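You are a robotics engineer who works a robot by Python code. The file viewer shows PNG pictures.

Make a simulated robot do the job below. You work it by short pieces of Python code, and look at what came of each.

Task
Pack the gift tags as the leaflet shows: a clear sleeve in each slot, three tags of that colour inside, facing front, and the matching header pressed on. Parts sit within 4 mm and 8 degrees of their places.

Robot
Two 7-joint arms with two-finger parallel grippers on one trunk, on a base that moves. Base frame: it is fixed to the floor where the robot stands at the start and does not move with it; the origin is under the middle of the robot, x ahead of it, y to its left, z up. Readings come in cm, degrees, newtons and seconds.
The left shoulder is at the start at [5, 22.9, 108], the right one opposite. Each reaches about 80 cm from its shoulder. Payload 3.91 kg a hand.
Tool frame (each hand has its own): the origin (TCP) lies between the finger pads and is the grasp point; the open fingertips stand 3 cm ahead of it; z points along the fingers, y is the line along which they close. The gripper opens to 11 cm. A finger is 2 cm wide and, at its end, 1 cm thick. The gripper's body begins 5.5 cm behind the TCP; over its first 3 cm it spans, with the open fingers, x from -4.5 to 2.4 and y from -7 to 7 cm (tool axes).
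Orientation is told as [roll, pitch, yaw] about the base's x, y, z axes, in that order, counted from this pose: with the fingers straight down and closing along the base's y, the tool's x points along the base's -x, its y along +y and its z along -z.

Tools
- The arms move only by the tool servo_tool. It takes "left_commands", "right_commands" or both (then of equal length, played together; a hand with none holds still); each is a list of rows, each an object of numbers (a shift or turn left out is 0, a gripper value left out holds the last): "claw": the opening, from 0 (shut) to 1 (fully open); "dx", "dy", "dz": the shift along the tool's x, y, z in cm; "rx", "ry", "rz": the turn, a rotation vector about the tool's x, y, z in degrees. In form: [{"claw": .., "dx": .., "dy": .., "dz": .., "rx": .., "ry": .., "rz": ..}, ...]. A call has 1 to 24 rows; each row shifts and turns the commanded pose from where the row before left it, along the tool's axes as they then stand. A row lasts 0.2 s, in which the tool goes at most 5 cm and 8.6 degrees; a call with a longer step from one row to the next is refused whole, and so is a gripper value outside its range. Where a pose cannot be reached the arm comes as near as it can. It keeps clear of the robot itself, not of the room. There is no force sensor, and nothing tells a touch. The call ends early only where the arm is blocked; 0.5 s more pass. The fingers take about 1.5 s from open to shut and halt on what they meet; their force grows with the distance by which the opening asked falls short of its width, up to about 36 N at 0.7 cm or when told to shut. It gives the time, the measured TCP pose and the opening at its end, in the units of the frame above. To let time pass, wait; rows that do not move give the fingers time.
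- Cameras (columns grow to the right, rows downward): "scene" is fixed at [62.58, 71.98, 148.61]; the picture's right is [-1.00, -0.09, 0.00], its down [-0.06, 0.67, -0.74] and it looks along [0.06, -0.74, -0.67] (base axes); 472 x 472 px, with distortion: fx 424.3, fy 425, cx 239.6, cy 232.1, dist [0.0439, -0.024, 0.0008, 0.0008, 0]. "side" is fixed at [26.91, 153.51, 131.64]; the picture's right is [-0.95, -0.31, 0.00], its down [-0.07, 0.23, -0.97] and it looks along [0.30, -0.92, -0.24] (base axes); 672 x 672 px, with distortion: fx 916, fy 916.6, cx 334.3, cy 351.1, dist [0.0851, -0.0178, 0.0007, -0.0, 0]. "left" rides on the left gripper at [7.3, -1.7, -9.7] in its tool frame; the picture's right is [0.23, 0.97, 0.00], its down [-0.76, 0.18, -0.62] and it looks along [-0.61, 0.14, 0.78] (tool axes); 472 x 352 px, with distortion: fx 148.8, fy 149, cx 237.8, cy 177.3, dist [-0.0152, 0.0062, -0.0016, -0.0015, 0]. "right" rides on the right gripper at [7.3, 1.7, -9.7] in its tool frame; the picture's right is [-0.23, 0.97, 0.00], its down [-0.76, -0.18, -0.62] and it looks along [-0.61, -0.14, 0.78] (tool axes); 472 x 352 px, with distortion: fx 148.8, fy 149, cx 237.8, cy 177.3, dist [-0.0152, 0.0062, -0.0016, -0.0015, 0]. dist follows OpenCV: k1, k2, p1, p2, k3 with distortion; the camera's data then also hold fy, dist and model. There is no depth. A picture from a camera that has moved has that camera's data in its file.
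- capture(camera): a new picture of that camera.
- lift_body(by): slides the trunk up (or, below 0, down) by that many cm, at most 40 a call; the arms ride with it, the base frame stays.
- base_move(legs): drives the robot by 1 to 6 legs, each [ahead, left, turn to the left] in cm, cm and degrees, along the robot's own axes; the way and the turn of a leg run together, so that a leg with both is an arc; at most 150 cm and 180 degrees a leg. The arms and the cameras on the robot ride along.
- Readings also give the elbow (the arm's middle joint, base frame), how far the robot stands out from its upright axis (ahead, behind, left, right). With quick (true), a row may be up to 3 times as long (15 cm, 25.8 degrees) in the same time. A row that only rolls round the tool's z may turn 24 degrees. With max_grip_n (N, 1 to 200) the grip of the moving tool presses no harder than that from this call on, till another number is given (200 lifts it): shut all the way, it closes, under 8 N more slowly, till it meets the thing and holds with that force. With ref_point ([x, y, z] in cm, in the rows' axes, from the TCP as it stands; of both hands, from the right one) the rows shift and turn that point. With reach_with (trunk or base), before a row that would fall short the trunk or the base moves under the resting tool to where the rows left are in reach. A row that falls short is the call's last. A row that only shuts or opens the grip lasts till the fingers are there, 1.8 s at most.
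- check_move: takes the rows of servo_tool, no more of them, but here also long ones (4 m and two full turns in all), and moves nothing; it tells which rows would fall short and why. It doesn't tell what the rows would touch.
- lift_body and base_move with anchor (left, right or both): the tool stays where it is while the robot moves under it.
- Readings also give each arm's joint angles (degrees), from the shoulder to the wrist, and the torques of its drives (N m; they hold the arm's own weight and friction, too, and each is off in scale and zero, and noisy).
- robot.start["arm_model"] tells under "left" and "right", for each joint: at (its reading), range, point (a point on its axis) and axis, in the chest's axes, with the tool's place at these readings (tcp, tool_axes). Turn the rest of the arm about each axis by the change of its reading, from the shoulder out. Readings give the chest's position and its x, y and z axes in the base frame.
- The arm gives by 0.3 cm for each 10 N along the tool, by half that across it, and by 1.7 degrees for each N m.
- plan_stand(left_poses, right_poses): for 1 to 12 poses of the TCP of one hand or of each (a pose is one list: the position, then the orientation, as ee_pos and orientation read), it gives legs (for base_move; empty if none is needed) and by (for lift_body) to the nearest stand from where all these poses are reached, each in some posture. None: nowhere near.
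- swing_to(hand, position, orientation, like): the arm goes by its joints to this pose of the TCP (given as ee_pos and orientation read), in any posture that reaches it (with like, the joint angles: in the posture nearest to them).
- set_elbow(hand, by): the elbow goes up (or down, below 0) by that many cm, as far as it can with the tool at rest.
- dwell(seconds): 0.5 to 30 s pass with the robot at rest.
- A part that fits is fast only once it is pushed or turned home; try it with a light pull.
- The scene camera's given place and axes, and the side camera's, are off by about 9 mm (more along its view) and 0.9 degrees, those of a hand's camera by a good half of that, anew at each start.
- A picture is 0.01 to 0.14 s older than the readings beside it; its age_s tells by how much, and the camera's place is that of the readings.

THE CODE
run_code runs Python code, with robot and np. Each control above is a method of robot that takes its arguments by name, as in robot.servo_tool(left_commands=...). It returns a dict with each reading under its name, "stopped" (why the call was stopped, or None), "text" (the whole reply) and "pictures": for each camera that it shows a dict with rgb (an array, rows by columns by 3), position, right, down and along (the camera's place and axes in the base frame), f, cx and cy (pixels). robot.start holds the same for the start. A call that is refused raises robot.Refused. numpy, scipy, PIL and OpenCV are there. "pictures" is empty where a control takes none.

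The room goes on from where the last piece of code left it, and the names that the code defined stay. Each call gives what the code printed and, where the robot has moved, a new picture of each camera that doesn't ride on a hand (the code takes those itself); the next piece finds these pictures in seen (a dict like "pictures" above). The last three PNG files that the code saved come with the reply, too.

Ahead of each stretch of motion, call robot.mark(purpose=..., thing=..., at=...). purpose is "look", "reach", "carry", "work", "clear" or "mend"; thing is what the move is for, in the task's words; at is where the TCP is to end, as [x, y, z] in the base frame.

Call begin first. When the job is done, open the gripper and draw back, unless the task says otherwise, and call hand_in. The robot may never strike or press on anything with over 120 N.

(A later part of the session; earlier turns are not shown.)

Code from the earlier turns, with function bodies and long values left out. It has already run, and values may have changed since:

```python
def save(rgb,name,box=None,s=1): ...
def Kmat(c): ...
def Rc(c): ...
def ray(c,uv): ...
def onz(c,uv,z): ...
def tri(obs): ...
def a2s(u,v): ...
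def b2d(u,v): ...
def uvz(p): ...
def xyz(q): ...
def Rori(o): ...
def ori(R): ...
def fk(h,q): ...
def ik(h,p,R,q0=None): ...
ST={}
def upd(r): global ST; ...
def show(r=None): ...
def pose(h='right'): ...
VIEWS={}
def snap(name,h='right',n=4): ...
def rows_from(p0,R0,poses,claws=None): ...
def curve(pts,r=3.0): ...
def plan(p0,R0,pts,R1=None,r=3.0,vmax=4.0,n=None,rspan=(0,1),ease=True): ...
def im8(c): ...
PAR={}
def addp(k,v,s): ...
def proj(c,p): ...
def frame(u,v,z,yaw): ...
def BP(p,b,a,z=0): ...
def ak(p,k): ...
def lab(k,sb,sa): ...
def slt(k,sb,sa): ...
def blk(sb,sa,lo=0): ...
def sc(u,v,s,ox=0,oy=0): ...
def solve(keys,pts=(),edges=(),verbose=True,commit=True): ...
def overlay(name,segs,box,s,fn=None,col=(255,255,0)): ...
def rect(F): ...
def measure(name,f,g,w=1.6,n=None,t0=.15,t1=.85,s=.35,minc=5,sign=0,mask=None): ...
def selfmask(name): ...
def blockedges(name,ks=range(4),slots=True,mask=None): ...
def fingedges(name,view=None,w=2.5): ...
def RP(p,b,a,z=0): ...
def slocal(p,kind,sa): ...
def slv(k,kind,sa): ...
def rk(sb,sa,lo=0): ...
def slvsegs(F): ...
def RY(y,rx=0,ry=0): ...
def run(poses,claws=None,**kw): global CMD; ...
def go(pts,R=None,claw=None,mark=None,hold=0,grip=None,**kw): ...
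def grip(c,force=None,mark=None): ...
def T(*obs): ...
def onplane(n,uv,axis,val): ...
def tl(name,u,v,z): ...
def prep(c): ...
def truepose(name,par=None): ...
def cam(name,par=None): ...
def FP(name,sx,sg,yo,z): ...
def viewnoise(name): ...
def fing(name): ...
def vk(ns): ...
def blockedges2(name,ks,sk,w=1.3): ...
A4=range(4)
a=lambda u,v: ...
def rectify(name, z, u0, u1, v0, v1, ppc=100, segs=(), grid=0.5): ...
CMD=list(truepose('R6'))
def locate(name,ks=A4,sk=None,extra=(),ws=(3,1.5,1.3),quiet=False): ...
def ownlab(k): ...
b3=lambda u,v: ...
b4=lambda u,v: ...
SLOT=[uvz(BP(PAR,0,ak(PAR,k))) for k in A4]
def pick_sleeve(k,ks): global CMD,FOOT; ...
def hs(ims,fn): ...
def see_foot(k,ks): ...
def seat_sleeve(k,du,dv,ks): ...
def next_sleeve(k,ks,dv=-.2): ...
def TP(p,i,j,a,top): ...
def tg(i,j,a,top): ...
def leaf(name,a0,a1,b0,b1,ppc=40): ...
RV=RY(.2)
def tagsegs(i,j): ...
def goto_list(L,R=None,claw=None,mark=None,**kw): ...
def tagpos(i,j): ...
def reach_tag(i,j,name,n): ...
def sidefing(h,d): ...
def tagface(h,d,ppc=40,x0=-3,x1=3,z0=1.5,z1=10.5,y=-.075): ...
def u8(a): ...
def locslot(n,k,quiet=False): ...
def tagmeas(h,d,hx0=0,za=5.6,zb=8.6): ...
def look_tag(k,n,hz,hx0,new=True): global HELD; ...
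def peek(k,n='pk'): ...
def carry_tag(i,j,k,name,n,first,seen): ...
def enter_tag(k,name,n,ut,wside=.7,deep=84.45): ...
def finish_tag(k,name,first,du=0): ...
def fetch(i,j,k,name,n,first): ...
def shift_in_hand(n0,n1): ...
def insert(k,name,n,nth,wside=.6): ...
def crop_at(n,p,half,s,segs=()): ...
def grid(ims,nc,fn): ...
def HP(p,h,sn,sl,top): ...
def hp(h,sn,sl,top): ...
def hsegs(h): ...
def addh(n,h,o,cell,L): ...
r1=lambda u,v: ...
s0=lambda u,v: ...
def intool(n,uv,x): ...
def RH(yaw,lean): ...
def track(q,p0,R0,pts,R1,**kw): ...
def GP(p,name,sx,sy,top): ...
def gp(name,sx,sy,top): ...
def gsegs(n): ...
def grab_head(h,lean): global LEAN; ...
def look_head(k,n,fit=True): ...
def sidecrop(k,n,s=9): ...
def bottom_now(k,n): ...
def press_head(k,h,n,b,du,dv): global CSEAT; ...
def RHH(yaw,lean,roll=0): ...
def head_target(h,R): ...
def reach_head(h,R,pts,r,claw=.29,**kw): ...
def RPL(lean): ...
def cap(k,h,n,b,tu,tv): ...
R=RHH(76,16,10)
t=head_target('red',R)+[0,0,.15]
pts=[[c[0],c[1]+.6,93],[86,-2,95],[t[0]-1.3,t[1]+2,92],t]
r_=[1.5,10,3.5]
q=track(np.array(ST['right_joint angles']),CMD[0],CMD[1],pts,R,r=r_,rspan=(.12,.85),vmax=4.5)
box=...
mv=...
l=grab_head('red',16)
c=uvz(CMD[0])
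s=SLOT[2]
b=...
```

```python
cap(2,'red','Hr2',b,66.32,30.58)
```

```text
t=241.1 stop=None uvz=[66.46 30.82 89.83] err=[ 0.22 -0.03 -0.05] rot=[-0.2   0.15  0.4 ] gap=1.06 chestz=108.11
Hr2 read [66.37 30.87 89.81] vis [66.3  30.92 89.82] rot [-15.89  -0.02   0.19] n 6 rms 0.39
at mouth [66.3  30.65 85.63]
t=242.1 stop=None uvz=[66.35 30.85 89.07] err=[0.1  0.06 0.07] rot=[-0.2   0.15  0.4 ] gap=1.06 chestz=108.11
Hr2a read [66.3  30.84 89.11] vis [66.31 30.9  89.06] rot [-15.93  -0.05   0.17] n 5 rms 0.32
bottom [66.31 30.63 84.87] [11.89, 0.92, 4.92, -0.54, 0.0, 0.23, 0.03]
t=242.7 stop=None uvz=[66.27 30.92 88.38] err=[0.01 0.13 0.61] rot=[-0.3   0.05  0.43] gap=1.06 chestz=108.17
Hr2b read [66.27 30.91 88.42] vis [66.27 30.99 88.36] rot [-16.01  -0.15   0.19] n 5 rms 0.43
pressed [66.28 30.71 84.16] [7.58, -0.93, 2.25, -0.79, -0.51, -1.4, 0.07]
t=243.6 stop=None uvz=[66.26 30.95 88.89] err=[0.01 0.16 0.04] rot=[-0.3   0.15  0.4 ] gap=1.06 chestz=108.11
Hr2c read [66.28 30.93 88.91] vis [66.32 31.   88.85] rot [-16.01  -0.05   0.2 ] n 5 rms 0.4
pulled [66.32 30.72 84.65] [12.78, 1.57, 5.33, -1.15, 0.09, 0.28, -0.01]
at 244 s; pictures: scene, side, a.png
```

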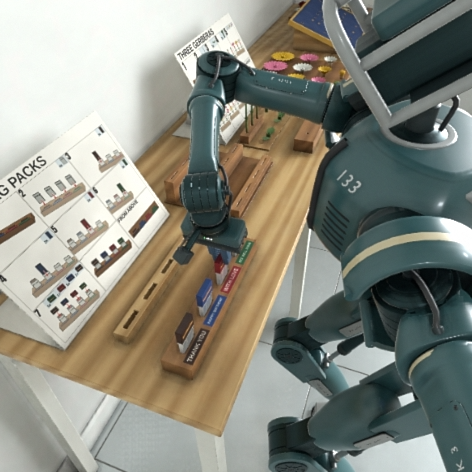

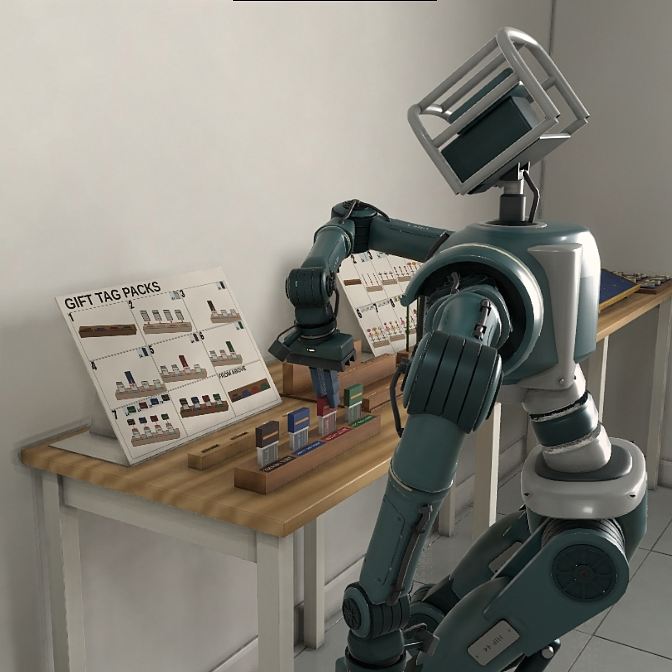

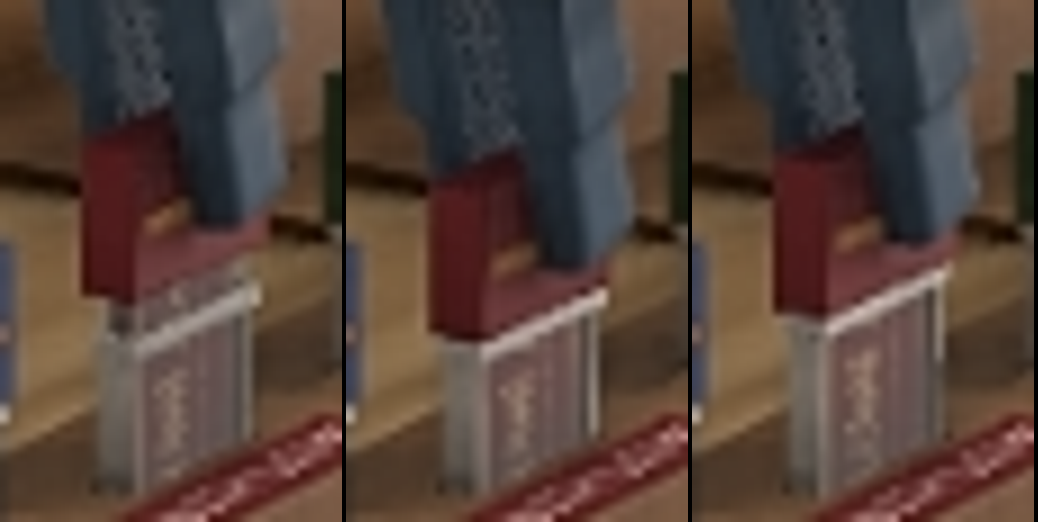

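```python
goto_list([CSEAT+[0,0,.35],CSEAT+[0,0,.1]],mark=('carry','red header'))
grip(.26,mark=('clear','red header'))
c=uvz(CMD[0])
W=[xyz(c+[0,1.2,5]),xyz([72,24,103])]
robot.mark(purpose='clear',thing='gift tag packs',at=[float(x) for x in W[-1]])
ps=plan(CMD[0],CMD[1],W,RV,r=3,vmax=3.2,rspan=(.25,1));run(ps,[.26,.26]+[1.0]*(len(ps)-2))
snap('DF','side',10);snap('SF','scene',10);snap('RF',n=8)
def pack(k,z0,z1,la,lb):
    P_=lambda b,a,z:BP(PAR,b,ak(PAR,k)+a,z-PAR['bz'])
    return [(P_(-lb,la,z1),P_(-lb,-la,z1)),(P_(-lb,la,z1),P_(lb,la,z1)),(P_(lb,la,z0),P_(lb,la,z1)),(P_(-lb,-la,z0),P_(-lb,-la,z1))]
hs([overlay('DF',sum([pack(k,84.05,87.03,2.28,.565) for k in A4],[]),(230,375,385,497),8)],'a.png')
hs([overlay('RF',[],(120,0,330,170),4),overlay('SF',[],(150,210,270,380),4)],'b.png')
dd=np.abs(VIEWS['SF']['img']-VIEWS['S0']['img']).mean(2);d2=np.abs(VIEWS['DF']['img']-VIEWS['D0']['img']).mean(2)
hs([np.repeat(u8(dd*4)[...,None],3,2),np.repeat(u8(d2[150:622]*4)[...,None],3,2)],'c.png')
print(ST['right_finger_gap'],ST['left_finger_gap'])
```

```text
t=244.2 stop=None uvz=[66.32 30.82 88.42] err=[0.07 0.03 0.12] rot=[-0.2   0.15  0.4 ] gap=1.06 chestz=108.12
t=244.7 stop=None uvz=[66.26 30.91 88.19] err=[ 0.01  0.12 -0.11] rot=[-0.2   0.15  0.4 ] gap=2.9 chestz=108.12
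t=246.7 stop=None uvz=[ 72.16  24.08 103.13] err=[0.16 0.08 0.13] rot=[0.1 0.1 0.1] gap=10.97 chestz=108.44
10.97 11.0
at 247 s; pictures: scene, side, a.png, b.png, c.png
```

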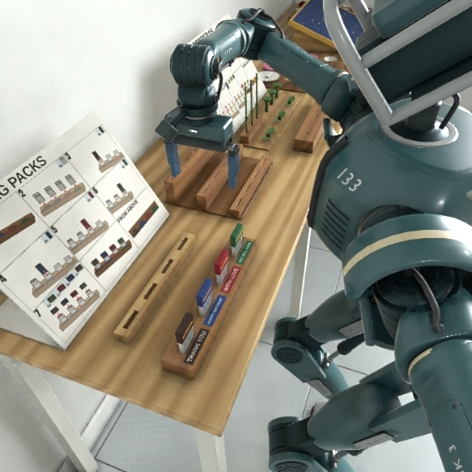

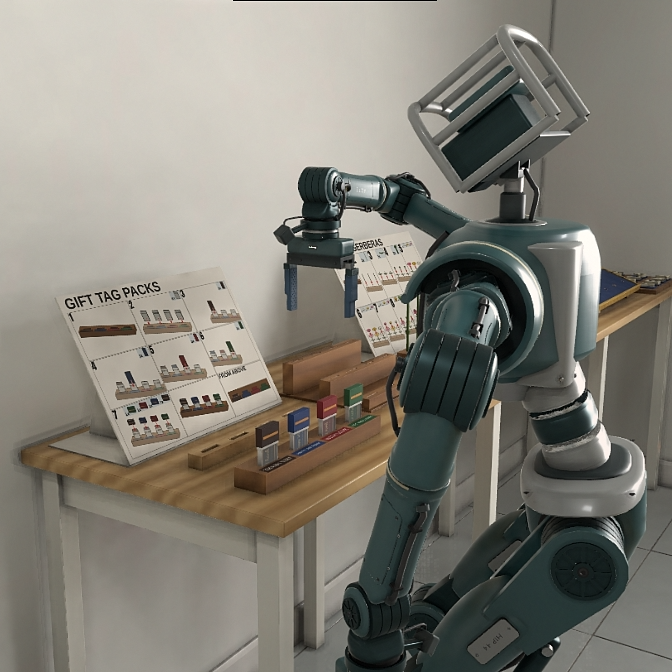

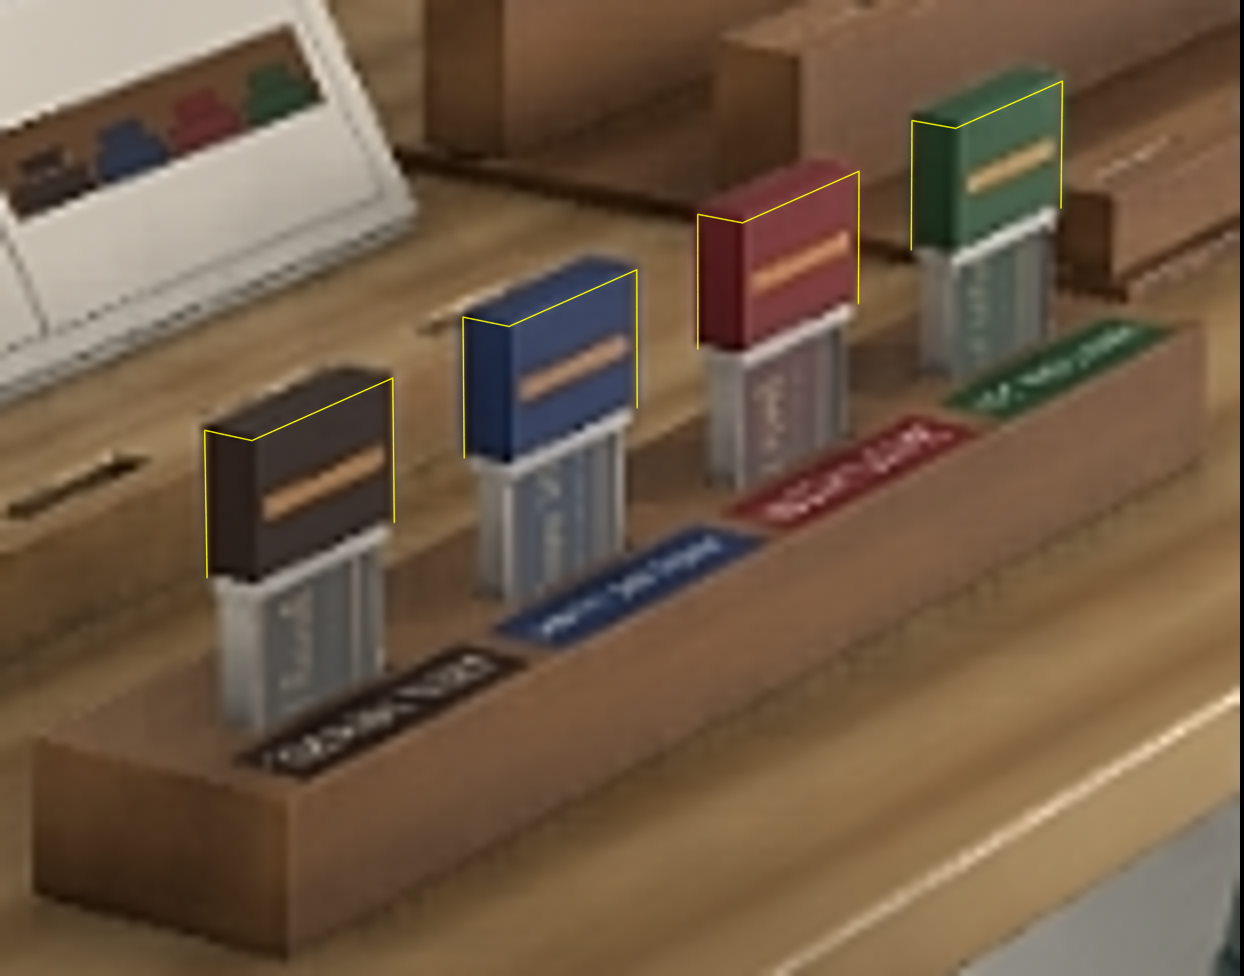

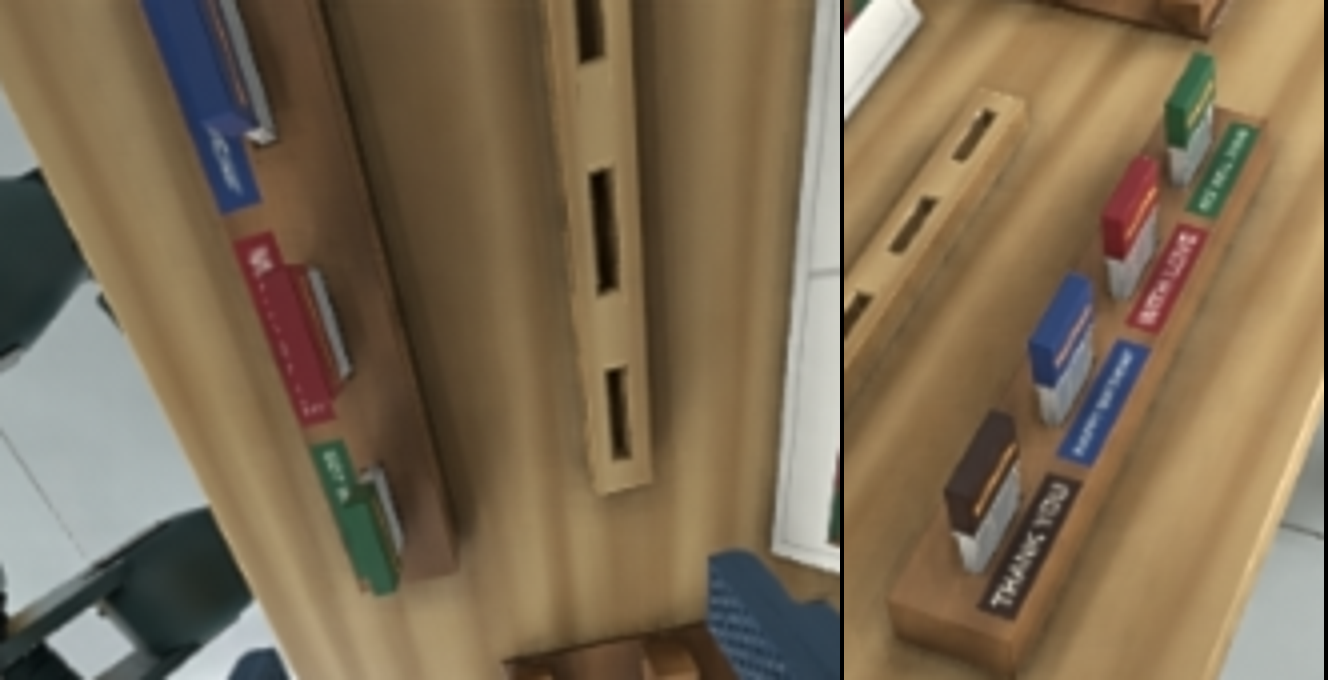

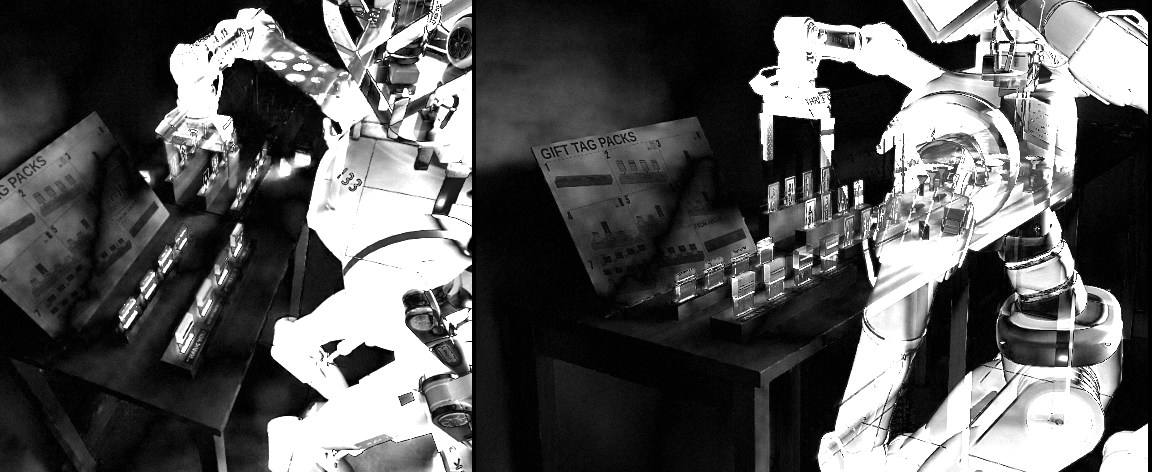

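Request:
hand_in()

```text
Handed in.
```

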